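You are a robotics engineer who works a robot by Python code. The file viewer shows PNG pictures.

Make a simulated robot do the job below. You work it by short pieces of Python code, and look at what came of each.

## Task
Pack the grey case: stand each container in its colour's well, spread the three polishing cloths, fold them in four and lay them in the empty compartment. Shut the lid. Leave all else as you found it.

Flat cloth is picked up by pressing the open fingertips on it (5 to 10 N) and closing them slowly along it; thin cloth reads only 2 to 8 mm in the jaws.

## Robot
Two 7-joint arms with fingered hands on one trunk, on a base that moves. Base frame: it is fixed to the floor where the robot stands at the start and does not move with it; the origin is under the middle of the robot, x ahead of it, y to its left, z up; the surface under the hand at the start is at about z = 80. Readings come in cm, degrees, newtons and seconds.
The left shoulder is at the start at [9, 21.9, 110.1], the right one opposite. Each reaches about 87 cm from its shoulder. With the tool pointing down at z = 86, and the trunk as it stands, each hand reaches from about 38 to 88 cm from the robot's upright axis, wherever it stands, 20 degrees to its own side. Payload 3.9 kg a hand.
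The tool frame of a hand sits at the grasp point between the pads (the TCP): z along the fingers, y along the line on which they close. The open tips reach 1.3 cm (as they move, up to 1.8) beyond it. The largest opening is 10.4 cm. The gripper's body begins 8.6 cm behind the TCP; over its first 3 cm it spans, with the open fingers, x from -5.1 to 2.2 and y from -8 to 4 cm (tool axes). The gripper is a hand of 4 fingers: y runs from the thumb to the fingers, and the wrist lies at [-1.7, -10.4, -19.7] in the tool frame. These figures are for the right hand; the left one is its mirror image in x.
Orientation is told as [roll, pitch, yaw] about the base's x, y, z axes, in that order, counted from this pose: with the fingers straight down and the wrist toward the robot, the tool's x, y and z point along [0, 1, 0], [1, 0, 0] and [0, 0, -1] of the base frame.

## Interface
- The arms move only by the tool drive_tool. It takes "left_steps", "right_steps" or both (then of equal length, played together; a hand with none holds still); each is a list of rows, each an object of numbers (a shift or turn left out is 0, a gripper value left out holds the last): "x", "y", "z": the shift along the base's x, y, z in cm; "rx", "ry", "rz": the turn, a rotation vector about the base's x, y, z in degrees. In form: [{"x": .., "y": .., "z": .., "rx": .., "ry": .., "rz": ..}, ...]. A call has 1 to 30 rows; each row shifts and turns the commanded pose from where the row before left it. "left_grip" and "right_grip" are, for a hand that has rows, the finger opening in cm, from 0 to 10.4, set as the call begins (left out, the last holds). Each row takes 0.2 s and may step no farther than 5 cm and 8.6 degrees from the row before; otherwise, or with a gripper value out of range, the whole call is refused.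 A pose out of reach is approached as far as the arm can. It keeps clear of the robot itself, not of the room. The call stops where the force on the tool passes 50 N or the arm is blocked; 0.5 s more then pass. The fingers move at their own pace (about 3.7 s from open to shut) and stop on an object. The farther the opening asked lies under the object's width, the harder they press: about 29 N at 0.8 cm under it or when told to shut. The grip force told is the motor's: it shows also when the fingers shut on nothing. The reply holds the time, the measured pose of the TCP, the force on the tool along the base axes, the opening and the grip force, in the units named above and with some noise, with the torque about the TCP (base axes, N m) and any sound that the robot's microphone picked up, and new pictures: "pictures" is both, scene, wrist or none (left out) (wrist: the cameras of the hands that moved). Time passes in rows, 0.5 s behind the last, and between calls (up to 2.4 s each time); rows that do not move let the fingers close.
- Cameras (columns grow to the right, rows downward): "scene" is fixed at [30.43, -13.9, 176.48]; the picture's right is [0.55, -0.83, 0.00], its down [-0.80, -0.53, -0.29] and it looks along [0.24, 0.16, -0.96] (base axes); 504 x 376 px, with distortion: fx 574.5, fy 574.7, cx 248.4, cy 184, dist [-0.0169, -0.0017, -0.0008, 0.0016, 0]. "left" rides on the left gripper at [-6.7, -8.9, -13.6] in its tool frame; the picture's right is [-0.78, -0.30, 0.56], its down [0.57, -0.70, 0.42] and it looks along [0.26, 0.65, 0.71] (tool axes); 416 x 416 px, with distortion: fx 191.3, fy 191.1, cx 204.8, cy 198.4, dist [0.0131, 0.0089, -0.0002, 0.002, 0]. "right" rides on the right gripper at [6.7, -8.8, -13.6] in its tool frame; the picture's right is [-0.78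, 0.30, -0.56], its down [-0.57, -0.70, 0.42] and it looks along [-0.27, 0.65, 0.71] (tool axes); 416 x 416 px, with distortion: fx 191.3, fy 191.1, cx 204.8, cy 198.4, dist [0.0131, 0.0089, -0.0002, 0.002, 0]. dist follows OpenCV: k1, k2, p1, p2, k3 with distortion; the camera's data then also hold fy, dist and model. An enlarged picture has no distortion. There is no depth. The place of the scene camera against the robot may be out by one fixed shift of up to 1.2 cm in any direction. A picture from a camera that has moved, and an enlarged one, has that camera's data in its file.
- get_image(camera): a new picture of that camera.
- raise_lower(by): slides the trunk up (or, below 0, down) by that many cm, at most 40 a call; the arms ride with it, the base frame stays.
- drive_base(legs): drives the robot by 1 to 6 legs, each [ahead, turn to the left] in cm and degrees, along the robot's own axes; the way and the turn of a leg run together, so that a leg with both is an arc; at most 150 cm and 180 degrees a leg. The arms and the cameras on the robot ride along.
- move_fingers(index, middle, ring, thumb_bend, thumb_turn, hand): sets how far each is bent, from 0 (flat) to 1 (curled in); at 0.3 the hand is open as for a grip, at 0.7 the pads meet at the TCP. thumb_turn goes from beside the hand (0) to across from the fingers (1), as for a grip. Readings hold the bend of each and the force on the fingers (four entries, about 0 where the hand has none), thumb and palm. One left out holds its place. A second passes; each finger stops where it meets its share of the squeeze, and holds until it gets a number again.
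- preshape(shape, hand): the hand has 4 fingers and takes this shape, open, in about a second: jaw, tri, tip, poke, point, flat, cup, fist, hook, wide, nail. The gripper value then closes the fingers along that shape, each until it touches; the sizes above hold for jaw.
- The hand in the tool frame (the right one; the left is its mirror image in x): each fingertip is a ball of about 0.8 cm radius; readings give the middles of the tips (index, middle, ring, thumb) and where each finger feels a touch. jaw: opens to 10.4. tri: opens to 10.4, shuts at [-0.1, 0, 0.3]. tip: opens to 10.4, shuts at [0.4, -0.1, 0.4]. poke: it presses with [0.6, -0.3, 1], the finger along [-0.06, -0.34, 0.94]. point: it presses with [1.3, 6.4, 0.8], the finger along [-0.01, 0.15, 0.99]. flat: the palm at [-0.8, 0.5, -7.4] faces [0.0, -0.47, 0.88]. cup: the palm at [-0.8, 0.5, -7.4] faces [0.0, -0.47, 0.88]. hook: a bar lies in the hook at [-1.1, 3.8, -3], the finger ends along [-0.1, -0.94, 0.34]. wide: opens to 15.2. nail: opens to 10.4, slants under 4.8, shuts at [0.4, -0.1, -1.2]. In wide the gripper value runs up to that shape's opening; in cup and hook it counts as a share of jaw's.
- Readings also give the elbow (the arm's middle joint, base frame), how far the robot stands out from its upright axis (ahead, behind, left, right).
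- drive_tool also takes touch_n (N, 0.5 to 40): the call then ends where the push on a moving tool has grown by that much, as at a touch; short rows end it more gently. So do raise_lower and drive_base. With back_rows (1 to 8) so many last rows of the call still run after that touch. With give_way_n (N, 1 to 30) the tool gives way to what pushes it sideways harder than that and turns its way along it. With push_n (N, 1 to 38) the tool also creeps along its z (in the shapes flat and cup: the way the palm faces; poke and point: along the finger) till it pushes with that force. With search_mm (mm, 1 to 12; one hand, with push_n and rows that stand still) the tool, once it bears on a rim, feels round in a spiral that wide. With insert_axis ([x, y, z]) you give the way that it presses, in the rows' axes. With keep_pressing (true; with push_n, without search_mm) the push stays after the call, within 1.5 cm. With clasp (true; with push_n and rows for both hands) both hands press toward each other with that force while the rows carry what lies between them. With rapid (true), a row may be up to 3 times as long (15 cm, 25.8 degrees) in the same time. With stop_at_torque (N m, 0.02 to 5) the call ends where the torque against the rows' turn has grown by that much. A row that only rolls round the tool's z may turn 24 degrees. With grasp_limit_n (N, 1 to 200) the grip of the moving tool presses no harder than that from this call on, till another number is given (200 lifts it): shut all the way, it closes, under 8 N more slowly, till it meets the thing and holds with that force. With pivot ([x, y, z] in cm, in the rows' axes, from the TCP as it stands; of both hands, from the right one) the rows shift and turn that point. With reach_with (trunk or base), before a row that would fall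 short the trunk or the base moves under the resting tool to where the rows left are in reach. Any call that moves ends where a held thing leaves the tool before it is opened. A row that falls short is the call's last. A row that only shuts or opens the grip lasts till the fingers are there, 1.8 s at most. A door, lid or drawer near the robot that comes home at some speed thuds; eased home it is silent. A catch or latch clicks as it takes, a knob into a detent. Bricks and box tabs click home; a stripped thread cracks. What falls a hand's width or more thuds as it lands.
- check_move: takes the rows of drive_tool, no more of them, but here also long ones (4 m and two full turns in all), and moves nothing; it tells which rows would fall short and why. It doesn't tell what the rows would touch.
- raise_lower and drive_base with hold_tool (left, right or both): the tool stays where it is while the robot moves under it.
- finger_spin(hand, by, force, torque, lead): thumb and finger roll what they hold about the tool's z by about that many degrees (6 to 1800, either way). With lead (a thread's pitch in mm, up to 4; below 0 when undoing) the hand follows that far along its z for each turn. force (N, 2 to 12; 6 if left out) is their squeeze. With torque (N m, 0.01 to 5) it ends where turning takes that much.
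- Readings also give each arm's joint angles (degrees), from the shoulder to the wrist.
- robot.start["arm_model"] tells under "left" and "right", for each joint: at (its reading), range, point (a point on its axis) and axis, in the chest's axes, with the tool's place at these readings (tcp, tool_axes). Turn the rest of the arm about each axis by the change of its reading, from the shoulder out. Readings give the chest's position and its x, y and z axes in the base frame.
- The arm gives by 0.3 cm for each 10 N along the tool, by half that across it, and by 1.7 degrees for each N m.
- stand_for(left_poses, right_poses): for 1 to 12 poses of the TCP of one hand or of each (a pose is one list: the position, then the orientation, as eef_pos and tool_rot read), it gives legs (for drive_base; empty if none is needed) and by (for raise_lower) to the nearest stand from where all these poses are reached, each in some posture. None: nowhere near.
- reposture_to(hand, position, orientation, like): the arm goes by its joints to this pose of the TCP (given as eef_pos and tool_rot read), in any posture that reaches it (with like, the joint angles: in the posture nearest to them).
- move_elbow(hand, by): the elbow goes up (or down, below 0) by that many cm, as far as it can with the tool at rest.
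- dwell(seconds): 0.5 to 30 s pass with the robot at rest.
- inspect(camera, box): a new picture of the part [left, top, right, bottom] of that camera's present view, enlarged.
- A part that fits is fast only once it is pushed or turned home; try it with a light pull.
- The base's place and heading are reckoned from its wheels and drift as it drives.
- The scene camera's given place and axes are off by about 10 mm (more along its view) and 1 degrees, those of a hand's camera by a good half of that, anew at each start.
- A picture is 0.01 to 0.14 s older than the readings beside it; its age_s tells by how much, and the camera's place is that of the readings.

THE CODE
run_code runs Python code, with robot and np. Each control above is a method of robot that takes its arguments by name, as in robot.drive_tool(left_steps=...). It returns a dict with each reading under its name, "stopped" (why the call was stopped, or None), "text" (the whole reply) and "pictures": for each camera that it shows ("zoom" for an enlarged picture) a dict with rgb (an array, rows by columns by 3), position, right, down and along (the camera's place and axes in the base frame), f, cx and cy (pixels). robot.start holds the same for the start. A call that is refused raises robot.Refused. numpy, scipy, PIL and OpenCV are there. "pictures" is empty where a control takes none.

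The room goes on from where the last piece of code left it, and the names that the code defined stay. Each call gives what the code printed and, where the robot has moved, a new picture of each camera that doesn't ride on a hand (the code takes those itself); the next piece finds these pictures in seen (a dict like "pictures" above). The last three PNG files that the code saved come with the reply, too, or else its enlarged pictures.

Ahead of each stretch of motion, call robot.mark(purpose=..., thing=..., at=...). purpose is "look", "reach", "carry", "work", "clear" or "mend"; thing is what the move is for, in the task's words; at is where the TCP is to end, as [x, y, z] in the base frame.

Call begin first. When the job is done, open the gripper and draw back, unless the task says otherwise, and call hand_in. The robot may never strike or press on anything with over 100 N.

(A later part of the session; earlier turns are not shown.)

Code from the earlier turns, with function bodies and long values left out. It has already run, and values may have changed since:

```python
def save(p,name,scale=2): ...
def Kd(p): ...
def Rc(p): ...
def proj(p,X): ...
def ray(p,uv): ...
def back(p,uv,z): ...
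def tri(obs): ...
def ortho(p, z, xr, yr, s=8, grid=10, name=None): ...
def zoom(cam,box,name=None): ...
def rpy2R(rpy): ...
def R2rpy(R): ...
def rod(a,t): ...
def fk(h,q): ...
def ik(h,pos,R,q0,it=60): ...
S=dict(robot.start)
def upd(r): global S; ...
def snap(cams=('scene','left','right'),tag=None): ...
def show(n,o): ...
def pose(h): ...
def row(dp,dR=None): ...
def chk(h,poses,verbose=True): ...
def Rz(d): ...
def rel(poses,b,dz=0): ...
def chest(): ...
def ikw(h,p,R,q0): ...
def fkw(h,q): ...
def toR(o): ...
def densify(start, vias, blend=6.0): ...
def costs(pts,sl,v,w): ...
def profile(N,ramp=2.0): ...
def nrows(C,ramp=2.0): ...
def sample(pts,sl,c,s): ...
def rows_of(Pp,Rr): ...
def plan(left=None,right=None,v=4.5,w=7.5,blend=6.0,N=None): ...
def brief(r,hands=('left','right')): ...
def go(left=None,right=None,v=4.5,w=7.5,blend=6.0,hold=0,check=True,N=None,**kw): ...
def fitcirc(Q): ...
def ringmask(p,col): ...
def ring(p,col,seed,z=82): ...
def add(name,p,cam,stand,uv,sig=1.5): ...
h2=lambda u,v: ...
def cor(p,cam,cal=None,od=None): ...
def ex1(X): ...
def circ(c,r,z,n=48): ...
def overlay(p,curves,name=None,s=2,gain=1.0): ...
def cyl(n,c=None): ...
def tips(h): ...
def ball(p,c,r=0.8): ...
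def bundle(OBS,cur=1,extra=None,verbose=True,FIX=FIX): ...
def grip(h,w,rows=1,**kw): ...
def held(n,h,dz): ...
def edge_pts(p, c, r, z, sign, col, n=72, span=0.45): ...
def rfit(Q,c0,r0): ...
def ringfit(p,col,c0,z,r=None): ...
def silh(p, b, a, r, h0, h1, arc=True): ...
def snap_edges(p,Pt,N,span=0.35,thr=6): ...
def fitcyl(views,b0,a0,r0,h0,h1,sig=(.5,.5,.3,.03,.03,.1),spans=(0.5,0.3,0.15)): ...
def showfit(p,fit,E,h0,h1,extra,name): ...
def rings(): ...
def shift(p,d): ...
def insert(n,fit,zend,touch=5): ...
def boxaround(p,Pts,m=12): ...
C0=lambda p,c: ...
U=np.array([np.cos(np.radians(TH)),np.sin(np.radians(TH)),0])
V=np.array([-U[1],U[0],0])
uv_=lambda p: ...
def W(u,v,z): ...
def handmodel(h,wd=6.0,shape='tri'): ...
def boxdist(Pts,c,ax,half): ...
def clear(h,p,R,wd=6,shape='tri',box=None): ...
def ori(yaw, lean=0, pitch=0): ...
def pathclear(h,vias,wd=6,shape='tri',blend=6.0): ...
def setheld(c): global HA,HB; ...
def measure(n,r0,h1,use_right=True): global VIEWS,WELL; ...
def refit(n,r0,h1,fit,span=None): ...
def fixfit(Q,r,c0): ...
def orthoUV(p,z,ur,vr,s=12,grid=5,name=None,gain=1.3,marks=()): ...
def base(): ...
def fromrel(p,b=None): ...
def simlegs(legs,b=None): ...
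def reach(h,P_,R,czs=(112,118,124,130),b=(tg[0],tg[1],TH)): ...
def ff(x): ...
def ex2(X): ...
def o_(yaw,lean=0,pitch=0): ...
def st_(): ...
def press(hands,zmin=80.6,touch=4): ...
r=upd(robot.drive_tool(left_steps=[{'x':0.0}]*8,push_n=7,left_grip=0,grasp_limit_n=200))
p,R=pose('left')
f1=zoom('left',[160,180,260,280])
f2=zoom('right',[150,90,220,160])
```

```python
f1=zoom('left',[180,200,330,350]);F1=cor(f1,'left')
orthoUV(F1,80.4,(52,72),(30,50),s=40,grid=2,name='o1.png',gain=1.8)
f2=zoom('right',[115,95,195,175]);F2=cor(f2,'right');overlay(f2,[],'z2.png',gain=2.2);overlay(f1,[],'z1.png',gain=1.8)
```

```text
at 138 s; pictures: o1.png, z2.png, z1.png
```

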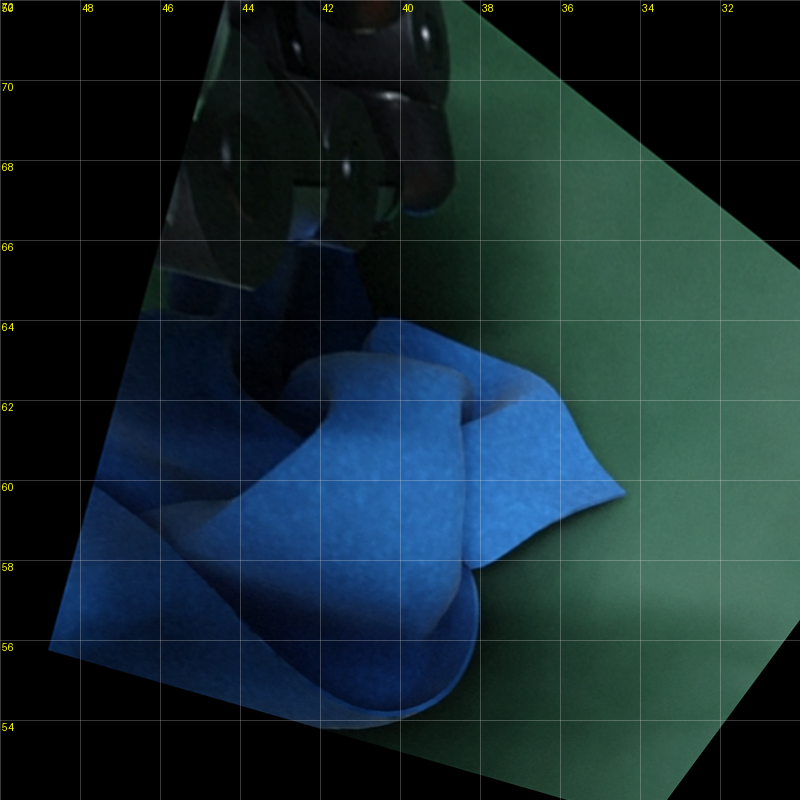

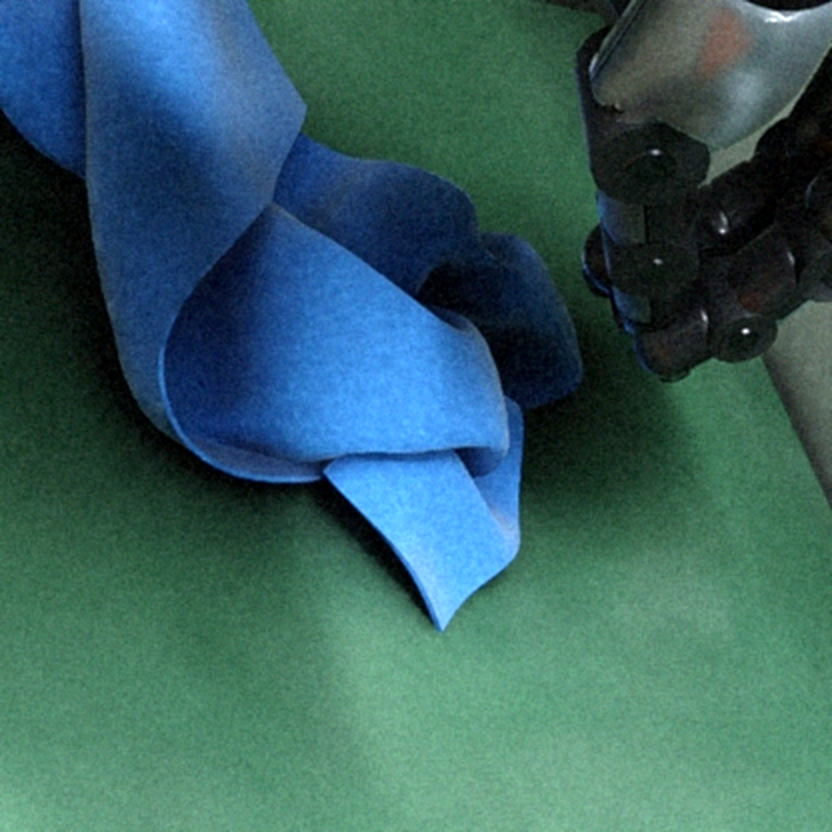

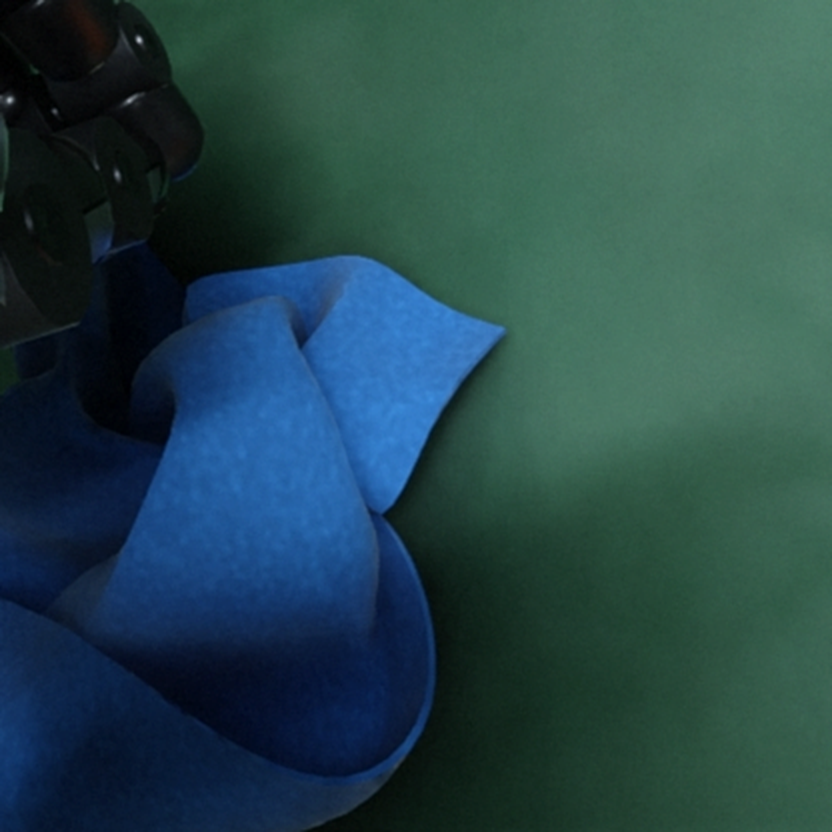

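```python
robot.mark(purpose='mend',thing='blue polishing cloth',at=W(60.3,37.2,81.4).tolist())
go(left=[(W(60.3,37.2,87),o_(0),1.5),(W(60.3,37.2,85.5),o_(0))],v=1.0,left_grip=6.0,hold=3)
go(left=[(W(60.3,37.2,82.2),o_(0))],v=2)
r=press(['left'])
f1=zoom('left',[160,170,310,320]);overlay(f1,[],'z3.png',gain=1.7)
r=upd(robot.drive_tool(left_steps=[{'x':0.0}]*14,push_n=6,left_grip=0));brief(r,['left']);print(r['left_fingertips'])
f1=zoom('left',[170,190,280,300]);overlay(f1,[],'z1.png',gain=1.7)
f2=zoom('right',[115,95,195,175]);overlay(f2,[],'z2.png',gain=2.2)
```

```text
t 139.5 stopped: None
  left [52.74, 47.35, 85.46] [-0.1, 0.1, 10.3] F [-0.2, -0.1, 0.0] w 5.93 g 0.0 ff [0.0, 0.0, 0.0, 0.0, 0.0, 0.0] q [40, 27, -42, 76, 33, -56, 23]
  > left joints allow a turn about the tool's z of: [60.0, -90.0]
  > stops so far: 1
t 140.3 stopped: None
  left [52.77, 47.29, 82.18] [-0.2, 0.2, 10.3] F [-0.1, -0.2, 0.0] w 5.93 g 0.1 ff [0.1, 0.0, 0.0, 0.0, 0.1, 0.1] q [39, 25, -43, 71, 32, -52, 22]
  > left joints allow a turn about the tool's z of: [50.0, -90.0]
  > stops so far: 1
t 141.8 stopped: stopped in row 5 (left hand): the force on the tool changed by as much as was asked; the commanded pose now lies on the row's line, as far along as the tool got
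  left [52.86, 47.27, 81.45] [0.0, -0.3, 10.3] F [-0.2, -0.1, 0.0] w 5.93 g 0.1 ff [0.3, 0.0, 0.0, 0.0, 0.1, 0.0] q [39, 24, -43, 70, 31, -50, 22]
  > left joints allow a turn about the tool's z of: [50.0, -90.0]
  > stops so far: 1
  > stopped in row 5 (left hand): the force on the tool changed by as much as was asked; the commanded pose now lies on the row's line, as far along as the tool got
t 147.5 stopped: None
  left [52.79, 47.2, 81.5] [0.1, -0.1, 10.2] F [-1.0, -1.0, 6.3] w 0.0 g 28.4 ff [0.0, 0.1, 0.1, 0.0, 5.2, 0.1] q [39, 24, -43, 70, 31, -51, 22]
  > left joints allow a turn about the tool's z of: [50.0, -80.0]
  > stops so far: 1
[[-0.65, 0.1, 0.34], [1.14, 0.14, 0.4], [3.03, -0.5, -6.42], [0.09, -1.23, 0.35]]
at 148 s; pictures: scene, z3.png, z1.png, z2.png
```

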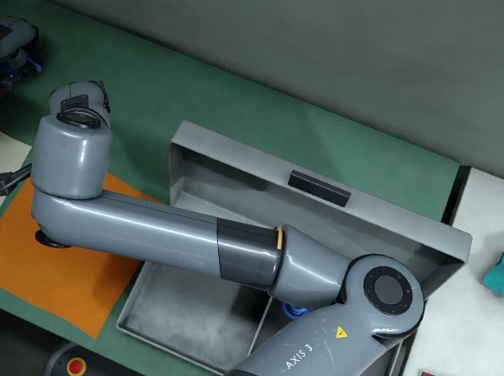

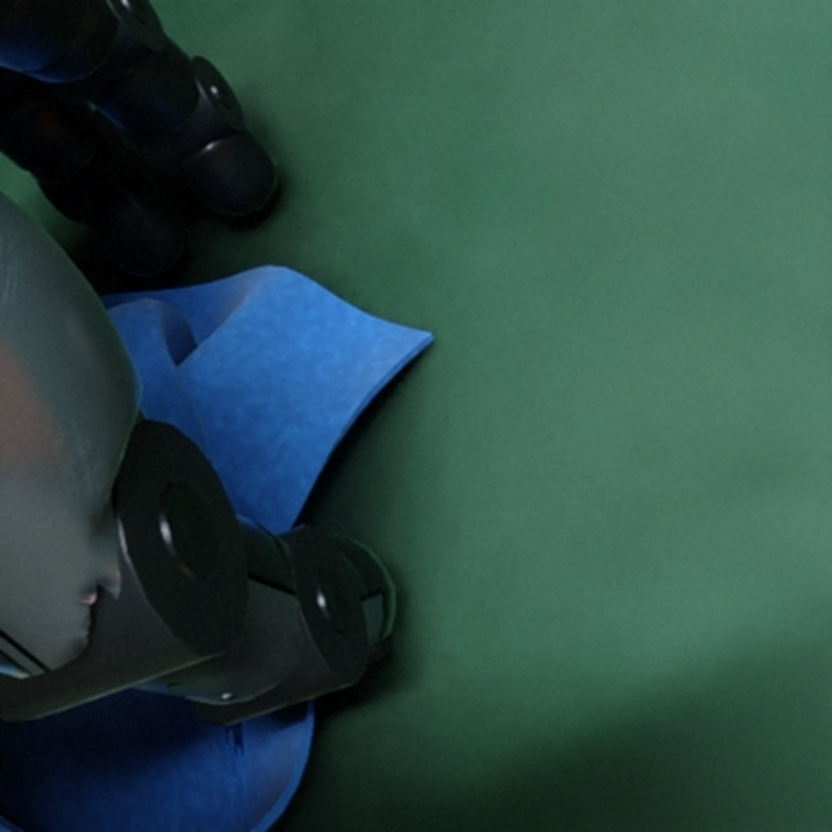

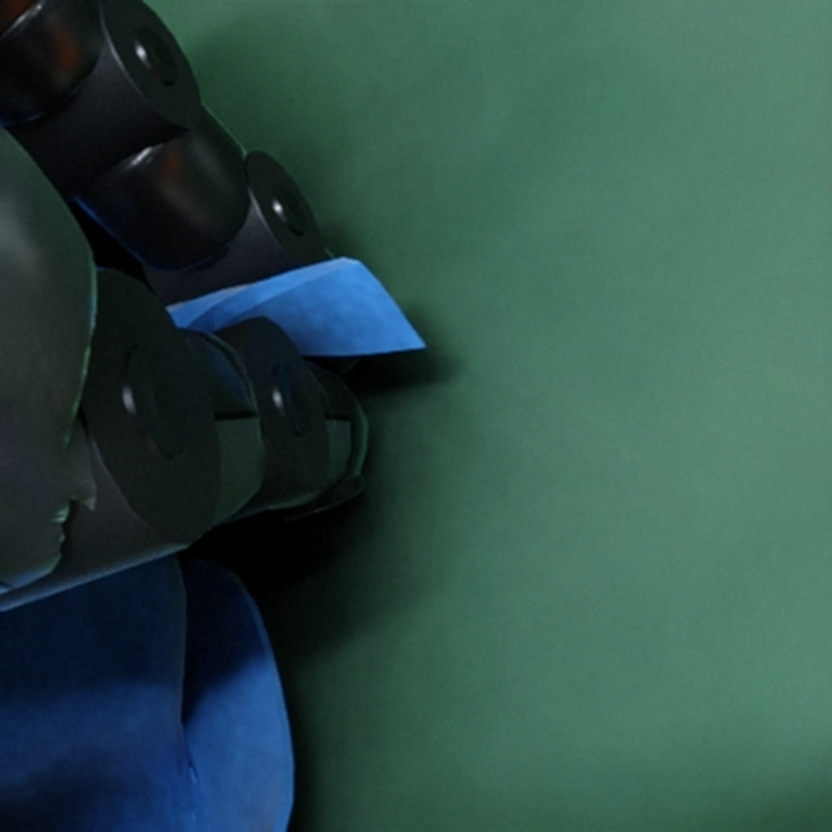

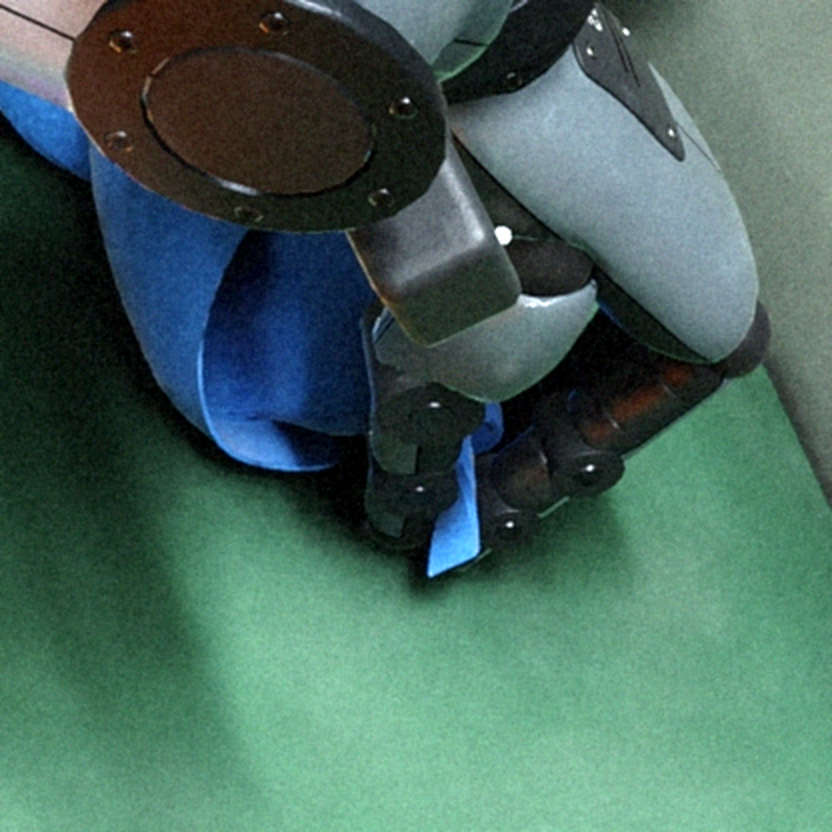

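```python
robot.mark(purpose='work',thing='blue polishing cloth',at=W(59,34,94).tolist())
p,R=pose('left')
go(left=[(p+[0,0,4],R,2),(W(59,34,94),R)],v=1.5);st_();print(S['left_fingertips'])
f1=zoom('left',[130,160,380,410]);overlay(f1,[],'z1.png',gain=1.5)
f2=zoom('right',[80,20,240,180]);overlay(f2,[],'z2.png',gain=2.0)
```

```text
t 150.3 stopped: None
  left [52.04, 43.97, 93.63] [0.2, 0.0, 10.2] F [-0.4, -0.1, -0.2] w 0.0 g 28.9 ff [0.0, 0.0, 0.1, 0.1, 0.0, 0.1] q [41, 28, -38, 90, 32, -70, 27]
  > left joints allow a turn about the tool's z of: [80.0, -110.0]
  > stops so far: 1
L [59.   34.06 93.63] elbow [ 15.06  42.91 106.01] | R [ 46.15  13.23 102.97] elbow [ 37.9  -28.77 114.32] chest 123.5
[[-0.65, 0.1, 0.34], [1.14, 0.14, 0.4], [3.03, -0.5, -6.42], [0.09, -1.23, 0.35]]
at 151 s; pictures: scene, z1.png, z2.png
```

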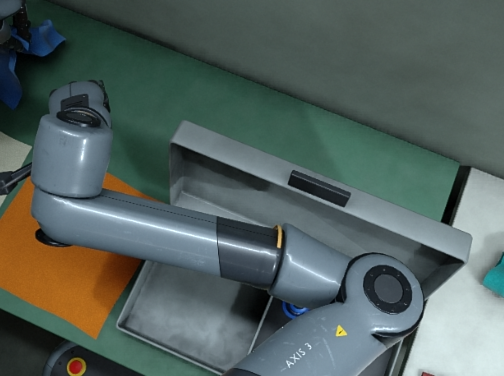

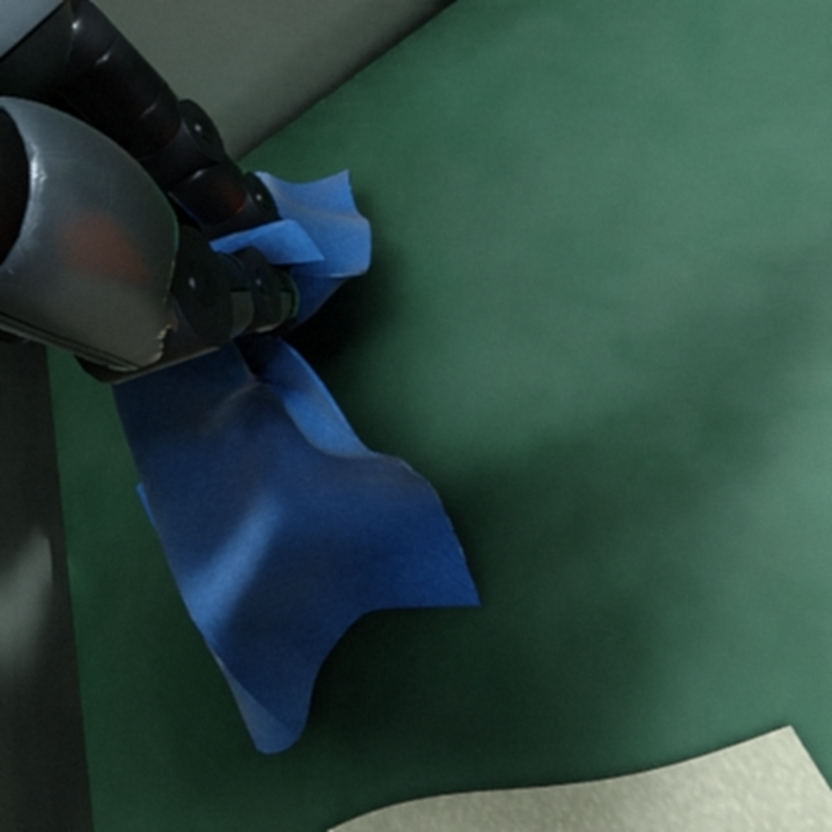

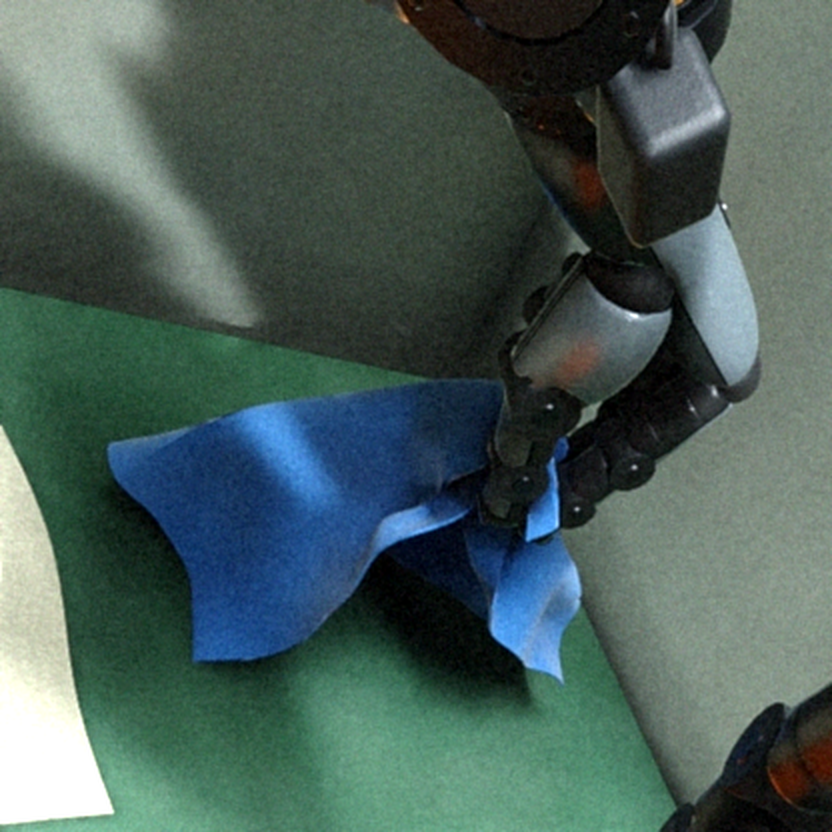

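```python
robot.mark(purpose='work',thing='blue polishing cloth',at=W(58,30,117).tolist())
go(left=[(W(58.5,33,106),o_(0),5),(W(58,30,117),o_(0))],v=2.5,hold=2);st_()
P9=snap();save(P9['left'],'left.png');overlay(P9['right'],[],'right.png',gain=1.6)
```

```text
t 153.9 stopped: None
  left [51.79, 39.82, 117.03] [0.0, -0.2, 10.1] F [-0.2, -0.2, -0.5] w 0.0 g 29.0 ff [0.1, 0.0, 0.0, 0.1, 0.0, 0.0] q [62, 29, -29, 97, 44, -96, 32]
  > left joints allow a turn about the tool's z of: [100.0, -120.0]
  > stops so far: 1
L [ 58.02  30.02 117.03] elbow [ 21.95  42.91 115.4 ] | R [ 46.15  13.24 102.96] elbow [ 37.9  -28.77 114.32] chest 123.5
at 154 s; pictures: scene, left.png, right.png
```

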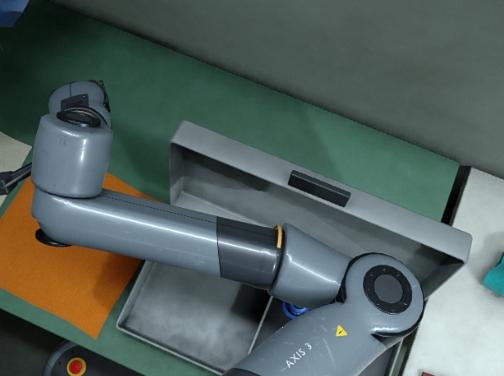

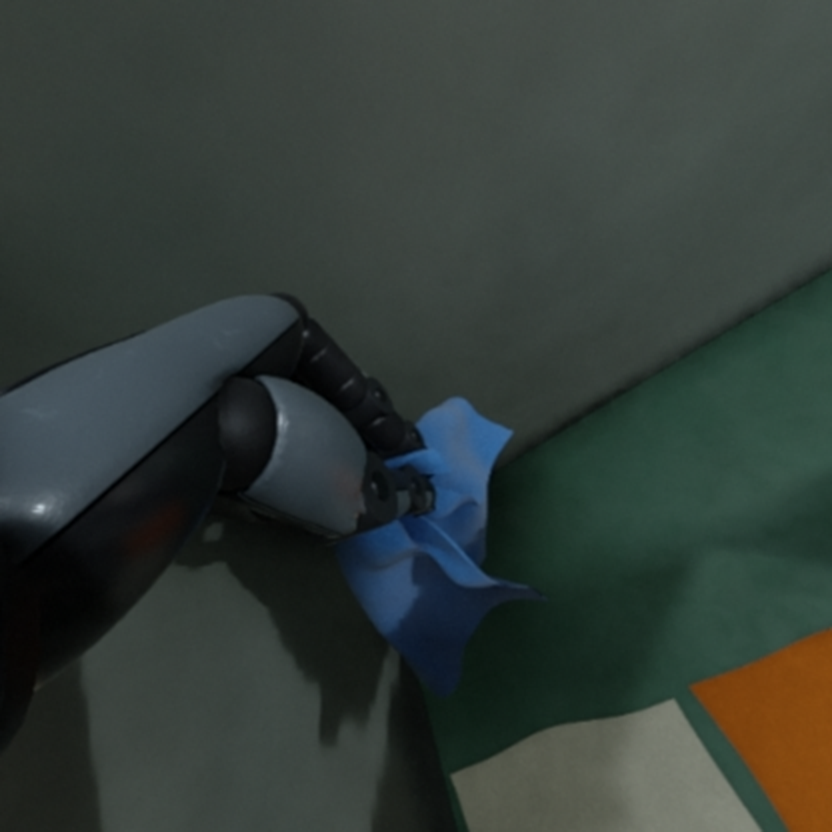

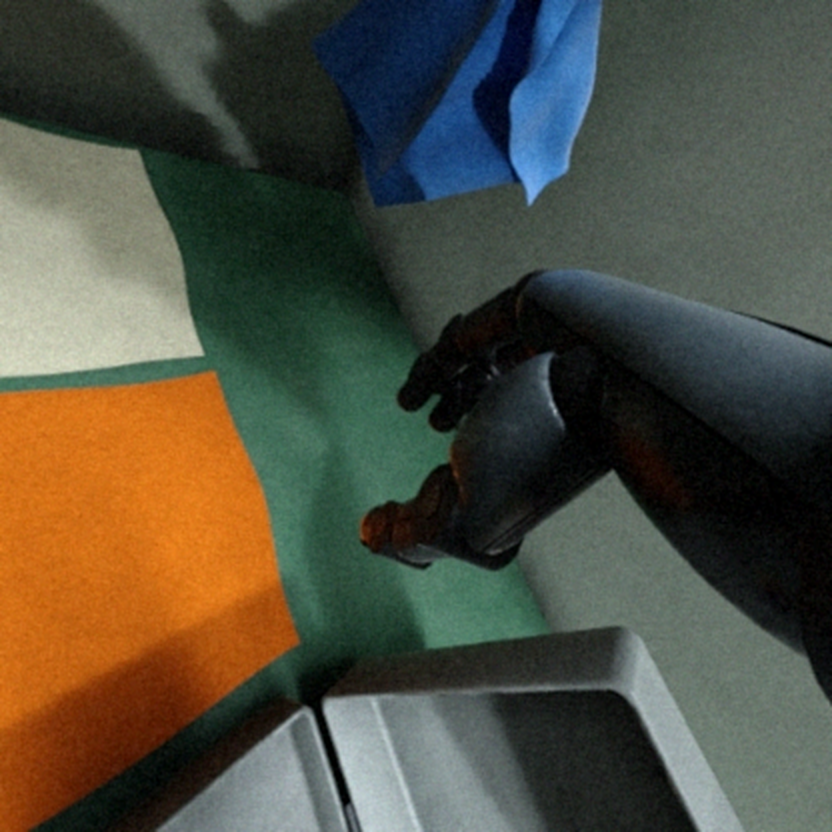

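```python
m1=zoom('left',[140,180,320,360]);m2=zoom('right',[140,0,320,180]);overlay(m1,[],'z1.png',gain=2);overlay(m2,[],'z2.png',gain=2)
L9=cor(P9['left'],'left');R9=cor(P9['right'],'right')
for nm,a,b in [('C',(514,431),(530,206)),('B',(547,598),(312,46)),('B2',(445,697),(312,46)),('D',(445,697),(376,207))]:
    Xx,res=tri([(L9,h2(*a)),(R9,h2(*b))]);print(nm,uv_(Xx),np.round(res,2),np.linalg.norm(Xx-pose('left')[0]).round(1))
```

```text
C [ 62.63  26.48 106.58] [0.25 0.25] 12.0
B [ 50.07  31.05 106.94] [3.33 3.33] 12.9
B2 [ 51.    39.08 104.03] [0.12 0.12] 17.3
D [ 53.06  35.33 101.9 ] [4.67 4.67] 16.8
at 155 s; pictures: z1.png, z2.png
```

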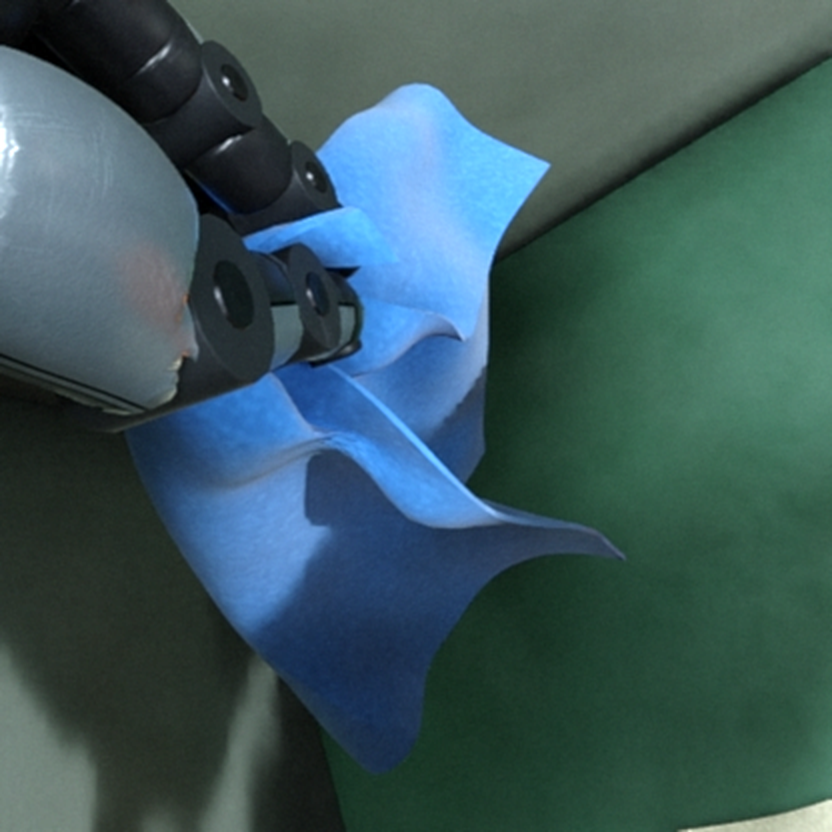

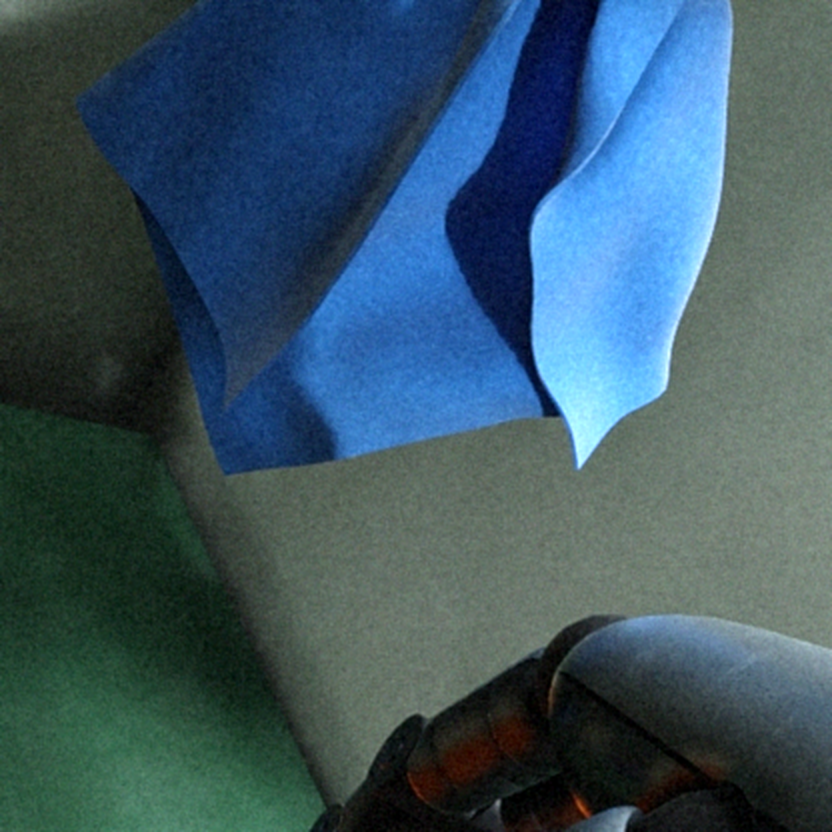

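```python
M1=cor(m1,'left');M2=cor(m2,'right')
def t3(nm,obs):
    Xx,res=tri(obs);print(nm,uv_(Xx),np.round(res,2));return Xx
Cc=t3('C',[(M1,h2(551,163)),(M2,h2(579,469))])
t3('C2',[(M1,h2(420,85)),(M2,h2(667,392))])
t3('C3',[(M1,h2(464,337)),(M2,h2(533,220))])
Bc=t3('B',[(M1,h2(626,558)),(M2,h2(224,408))])
t3('B2',[(M1,h2(378,773)),(M2,h2(77,102))])
t3('D',[(M1,h2(484,455)),(M2,h2(226,474))])
# edges of flap B: epipolar matching along the two edges
def epi(pA,ptsA,pB,polyB):
    out=[];pb=np.array(polyB,float);dense=np.concatenate([np.linspace(pb[i],pb[i+1],30) for i in range(len(pb)-1)])
    for a in ptsA:
        best=min((tri([(pA,h2(*a)),(pB,h2(*b))]) for b in dense),key=lambda t:t[1][0]);out.append(best[0]);print('   ',a,uv_(best[0]),round(best[1][0],2))
    return out
print('upper edge');e_a=epi(M1,[(590,530),(540,517),(490,505),(430,455)],M2,[(224,408),(310,320),(380,215),(450,110),(520,0)])
print('lower edge');e_b=epi(M1,[(590,553),(540,556),(490,582),(430,660)],M2,[(224,408),(222,345),(195,275),(135,190),(77,102)])
```

```text
C [ 62.48  26.26 106.65] [0.31 0.31]
C2 [ 66.08  28.08 108.84] [0.19 0.19]
C3 [ 57.74  29.78 110.25] [0.24 0.24]
B [ 53.26  30.67 102.42] [0.28 0.28]
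B2 [ 51.08  39.14 104.07] [0.17 0.17]
D [59.35 35.34 96.41] [0.16 0.16]
upper edge
    (590, 530) [ 53.68  30.26 105.78] 0.21
    (540, 517) [ 54.67  31.43 105.18] 0.08
    (490, 505) [ 55.22  32.05 106.54] 0.0
    (430, 455) [ 58.    34.58 103.37] 0.2
lower edge
    (590, 553) [ 53.96  31.62 101.82] 0.14
    (540, 556) [ 54.58  33.01 101.66] 0.0
    (490, 582) [ 54.42  34.5  102.44] 0.01
    (430, 660) [ 53.19  36.85 103.18] 0.0
at 155 s; pictures: none, as the robot has not moved
```

```python
Rg=o_(-25,-72);print(Rg.T@U,Rg.T@V,Rg[2])
gB=W(54.3,32.3,103.7)
pre=gB-5.5*Rg[:,2];print(uv_(pre))
rv=[(W(48,20,104),o_(0,-45),5),(pre,Rg)]
st=plan(right=rv);print(robot.check_move(**st)['text'])
print(np.round(ikw('right',gB,Rg,S['right_joint angles'])[0]),uv_(ikw('right',gB,Rg,S['right_joint angles'])[2][3]))
pathclear('right',rv,4,'jaw')
```

```text
[0.13059623 0.90630779 0.40193385] [ 0.28006451 -0.42261826  0.86194993] [ 0.95105652  0.         -0.30901699]
[ 52.09  27.56 105.4 ]
every row is in reach
right fingertips at the last pose, as now bent (base frame): [[49.6, 36.2, 106.3], [49.6, 35.5, 104.3], [49.3, 34.6, 102.4], [43.2, 37.5, 105.3]]
[ 23.   9. -49.  97. -40. -58. 143.] [ 26.45 -11.85  97.7 ]
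lid clearance (np.float64(7.5), [-1.4, -2.0, -12.0], [43.9, 27.6, 103.9])
at 155 s; pictures: scene
```

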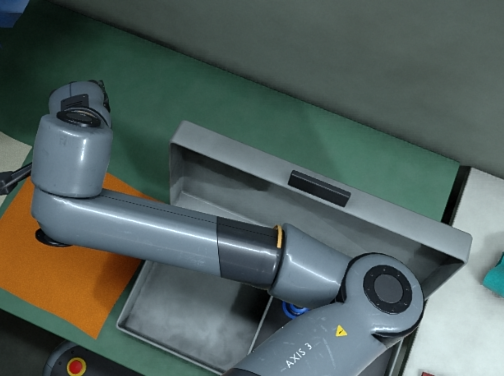

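```python
robot.mark(purpose='reach',thing='blue polishing cloth',at=gB.tolist())
go(right=rv,right_grip=4.2,hold=1);st_()
m1=zoom('left',[170,210,330,370]);m2=zoom('right',[100,120,280,300]);M1=cor(m1,'left');M2=cor(m2,'right')
tp=tips('right')+5.5*Rg[:,2]
overlay(M1,[ball(M1,c) for c in tp]+[Bc[None]],'z1.png',gain=2);overlay(M2,[ball(M2,c) for c in tp]+[Bc[None]],'z2.png',gain=2)
```

```text
t 159.0 stopped: None
  right [46.31, 36.37, 105.41] [72.0, -0.2, -14.7] F [-0.1, -0.1, 0.3] w 4.07 g 0.0 ff [0.1, 0.0, 0.0, 0.0, 0.0, 0.0] q [19, 17, -51, 110, -38, -63, 142]
  > right joints allow a turn about the tool's z of: [50.0, -280.0]
  > stops so far: 1
L [ 58.01  30.02 117.02] elbow [ 21.95  42.91 115.4 ] | R [ 52.02  27.59 105.41] elbow [ 26.28 -16.52  97.5 ] chest 123.5
at 159 s; pictures: scene, z1.png, z2.png
```

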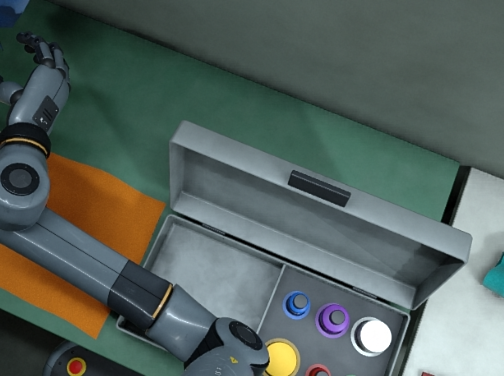

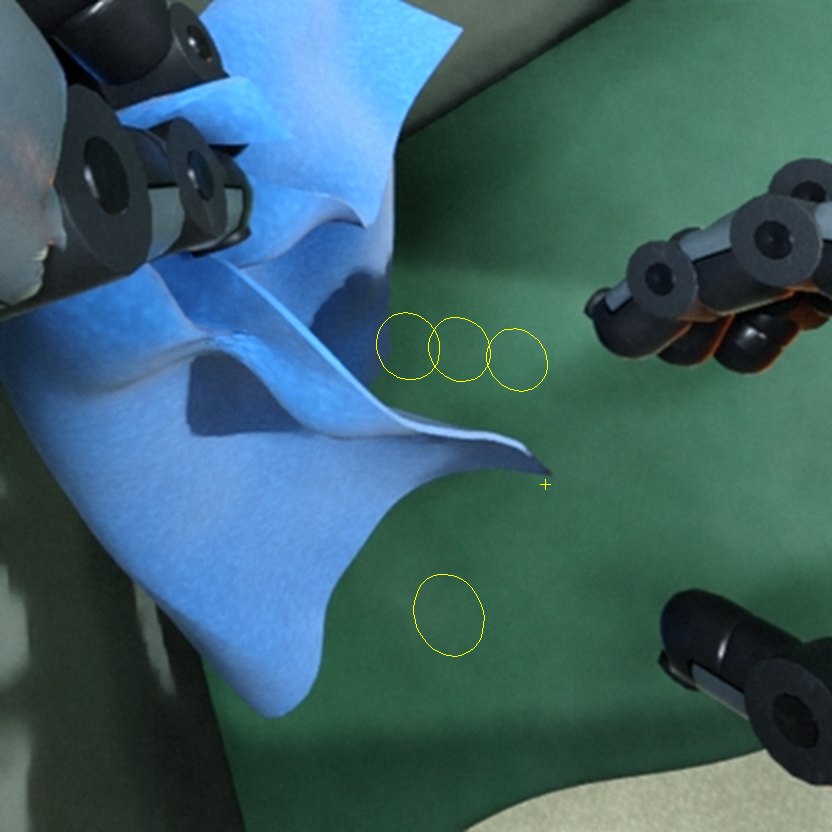

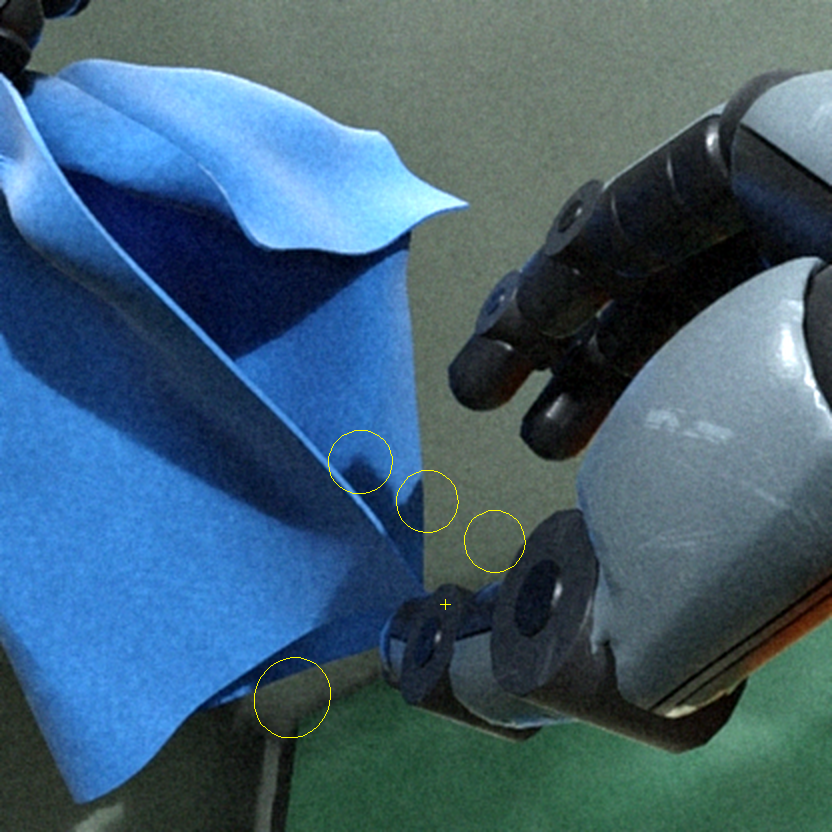

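```python
go(right=[(gB+[0,0,0.1],Rg)],v=2)
r=grip('right',0,rows=2);print(r['right_fingertips'])
m1=zoom('left',[170,210,330,370]);m2=zoom('right',[100,120,280,300]);overlay(m1,[],'z1.png',gain=2);overlay(m2,[],'z2.png',gain=2)
```

```text
t 160.2 stopped: None
  right [47.83, 41.35, 103.78] [71.9, -0.1, -14.7] F [-0.1, -0.1, -0.2] w 4.07 g 0.1 ff [0.0, 0.0, 0.0, 0.0, 0.0, 0.0] q [25, 11, -51, 97, -39, -60, 145]
  > right joints allow a turn about the tool's z of: [40.0, -260.0]
  > stops so far: 1
t 162.8 stopped: None
  right [47.81, 41.34, 103.81] [71.9, -0.1, -14.6] F [-0.4, -0.1, 0.0] w 0.0 g 28.9 ff [0.0, 0.0, 0.1, 0.0, 0.0, 0.0] q [25, 11, -51, 97, -38, -60, 145]
  > right joints allow a turn about the tool's z of: [40.0, -260.0]
  > stops so far: 1
[[0.76, 0.23, 0.36], [-1.1, 0.18, 0.54], [-2.88, 0.12, -0.08], [-0.2, -0.88, 0.35]]
at 163 s; pictures: scene, z1.png, z2.png
```

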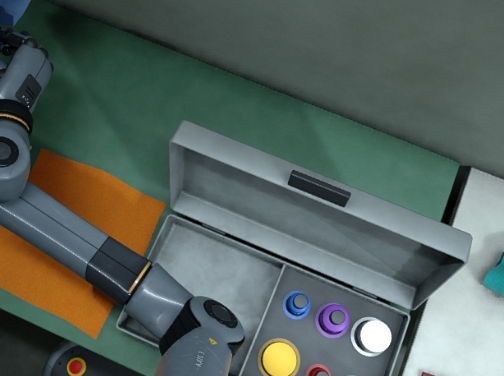

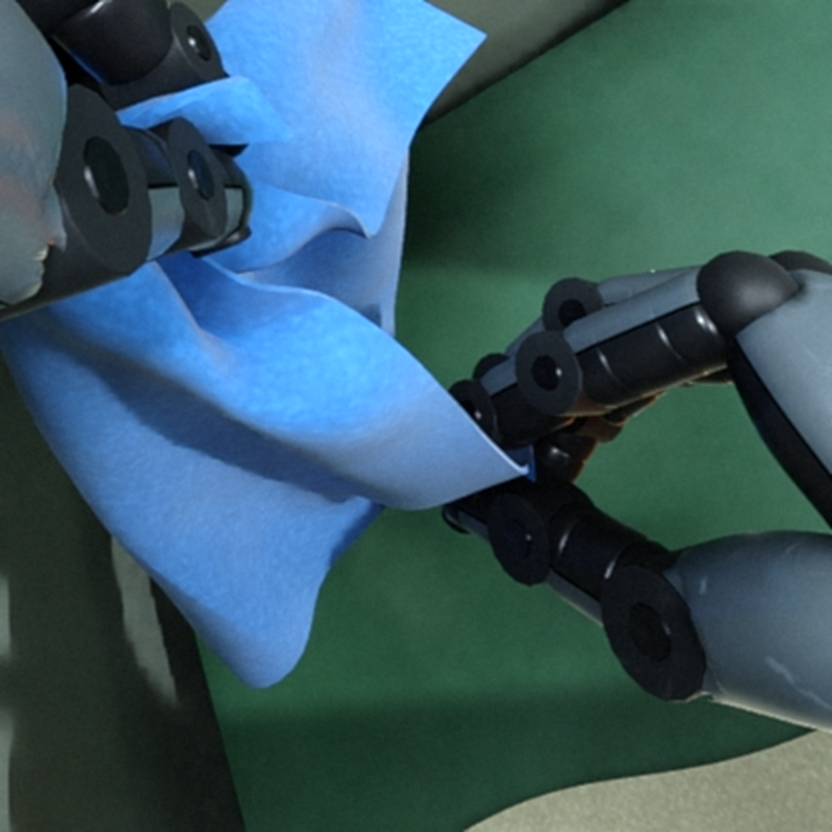

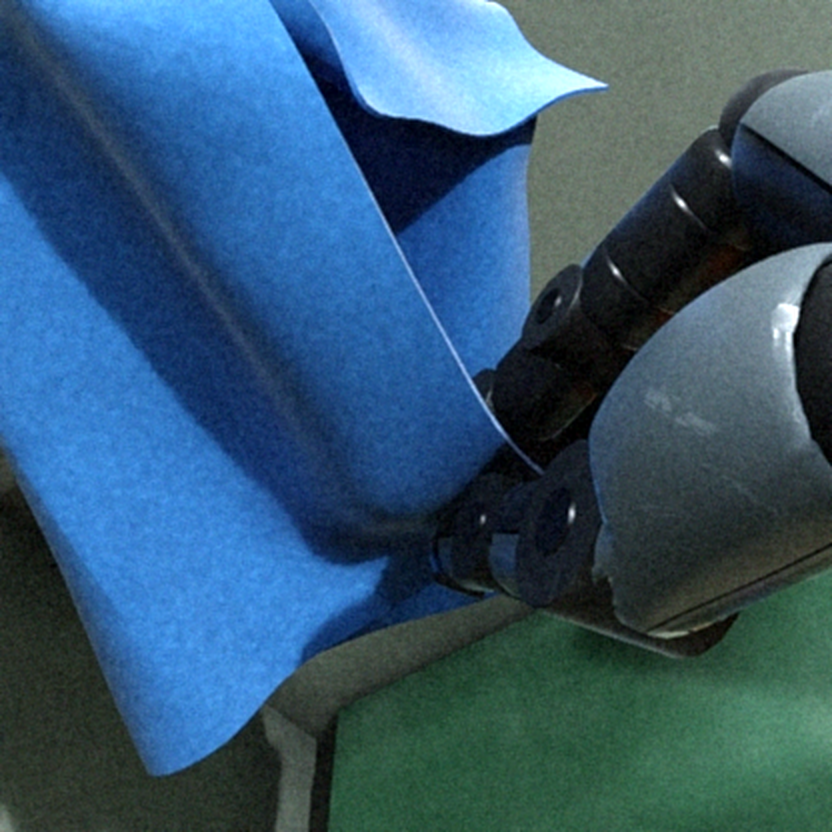

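```python
robot.mark(purpose='work',thing='blue polishing cloth',at=W(56,18,114).tolist())
rv=[(W(56,18,114),o_(0,-35))]
pathclear('right',rv,1,'jaw')
go(right=rv,v=3);st_()
print(S['left_bend'])
r=upd(robot.move_fingers(middle=0.45,hand='left'));brief(r,['left']);print(r['left_fingertips'],r['left_bend'])
P9=snap();overlay(P9['left'],[],'left.png',gain=1.6);overlay(P9['right'],[],'right.png',gain=1.6)
```

```text
lid clearance (np.float64(12.05), [-1.7, -10.4, -19.7], [49.5, 35.7, 108.0])
t 165.3 stopped: None
  right [51.97, 27.65, 114.0] [35.2, 0.2, 9.9] F [-0.5, 0.2, 0.1] w 0.0 g 29.4 ff [0.0, 0.1, 0.0, 0.0, 0.0, 0.0] q [39, 37, -29, 125, 30, -90, 90]
  > right joints allow a turn about the tool's z of: [80.0, -250.0]
  > stops so far: 1
L [ 58.03  30.02 117.  ] elbow [ 21.94  42.9  115.3 ] | R [ 56.05  18.01 114.  ] elbow [ 37.46 -21.09 107.59] chest 123.5
[0.71, 0.71, 1.0, 0.7, 1.0]
t 166.6 stopped: None
  left [51.8, 39.81, 117.01] [0.0, -0.2, 10.1] F [-0.4, -0.1, -0.3] w 0.0 g 0.0 ff [0.0, 0.1, 0.0, 0.0, 0.1, 0.0] q [62, 29, -29, 97, 44, -96, 32]
  > stops so far: 1
[[-0.71, 0.26, 0.4], [1.09, 2.95, 0.43], [3.03, -0.5, -6.42], [0.28, -0.4, 0.2]] [0.7, 0.53, 1.0, 0.72, 1.0]
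at 167 s; pictures: scene, left.png, right.png
```

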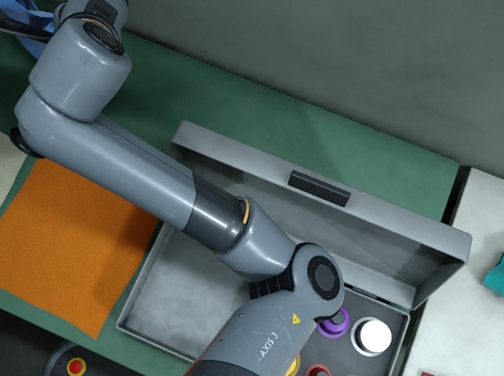

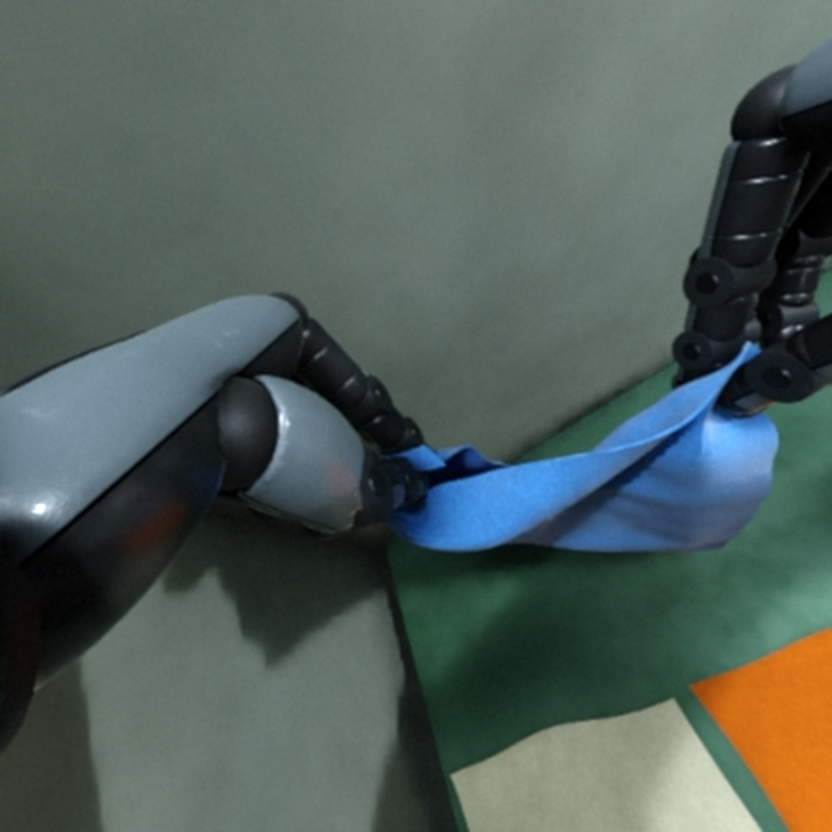

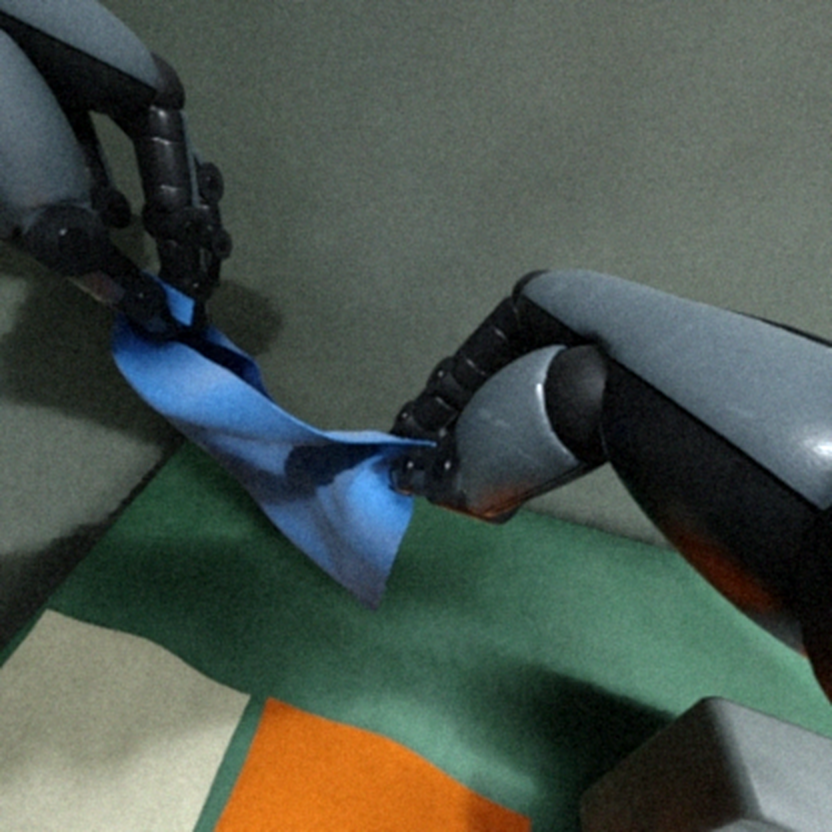

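```python
m1=zoom('left',[160,190,290,320]);m2=zoom('right',[20,90,170,240]);overlay(m1,[],'z1.png',gain=2);overlay(m2,[],'z2.png',gain=2)
m3=zoom('scene',[0,0,110,100]);overlay(m3,[],'z3.png',gain=1.5)
```

```text
at 170 s; pictures: z1.png, z2.png, z3.png
```

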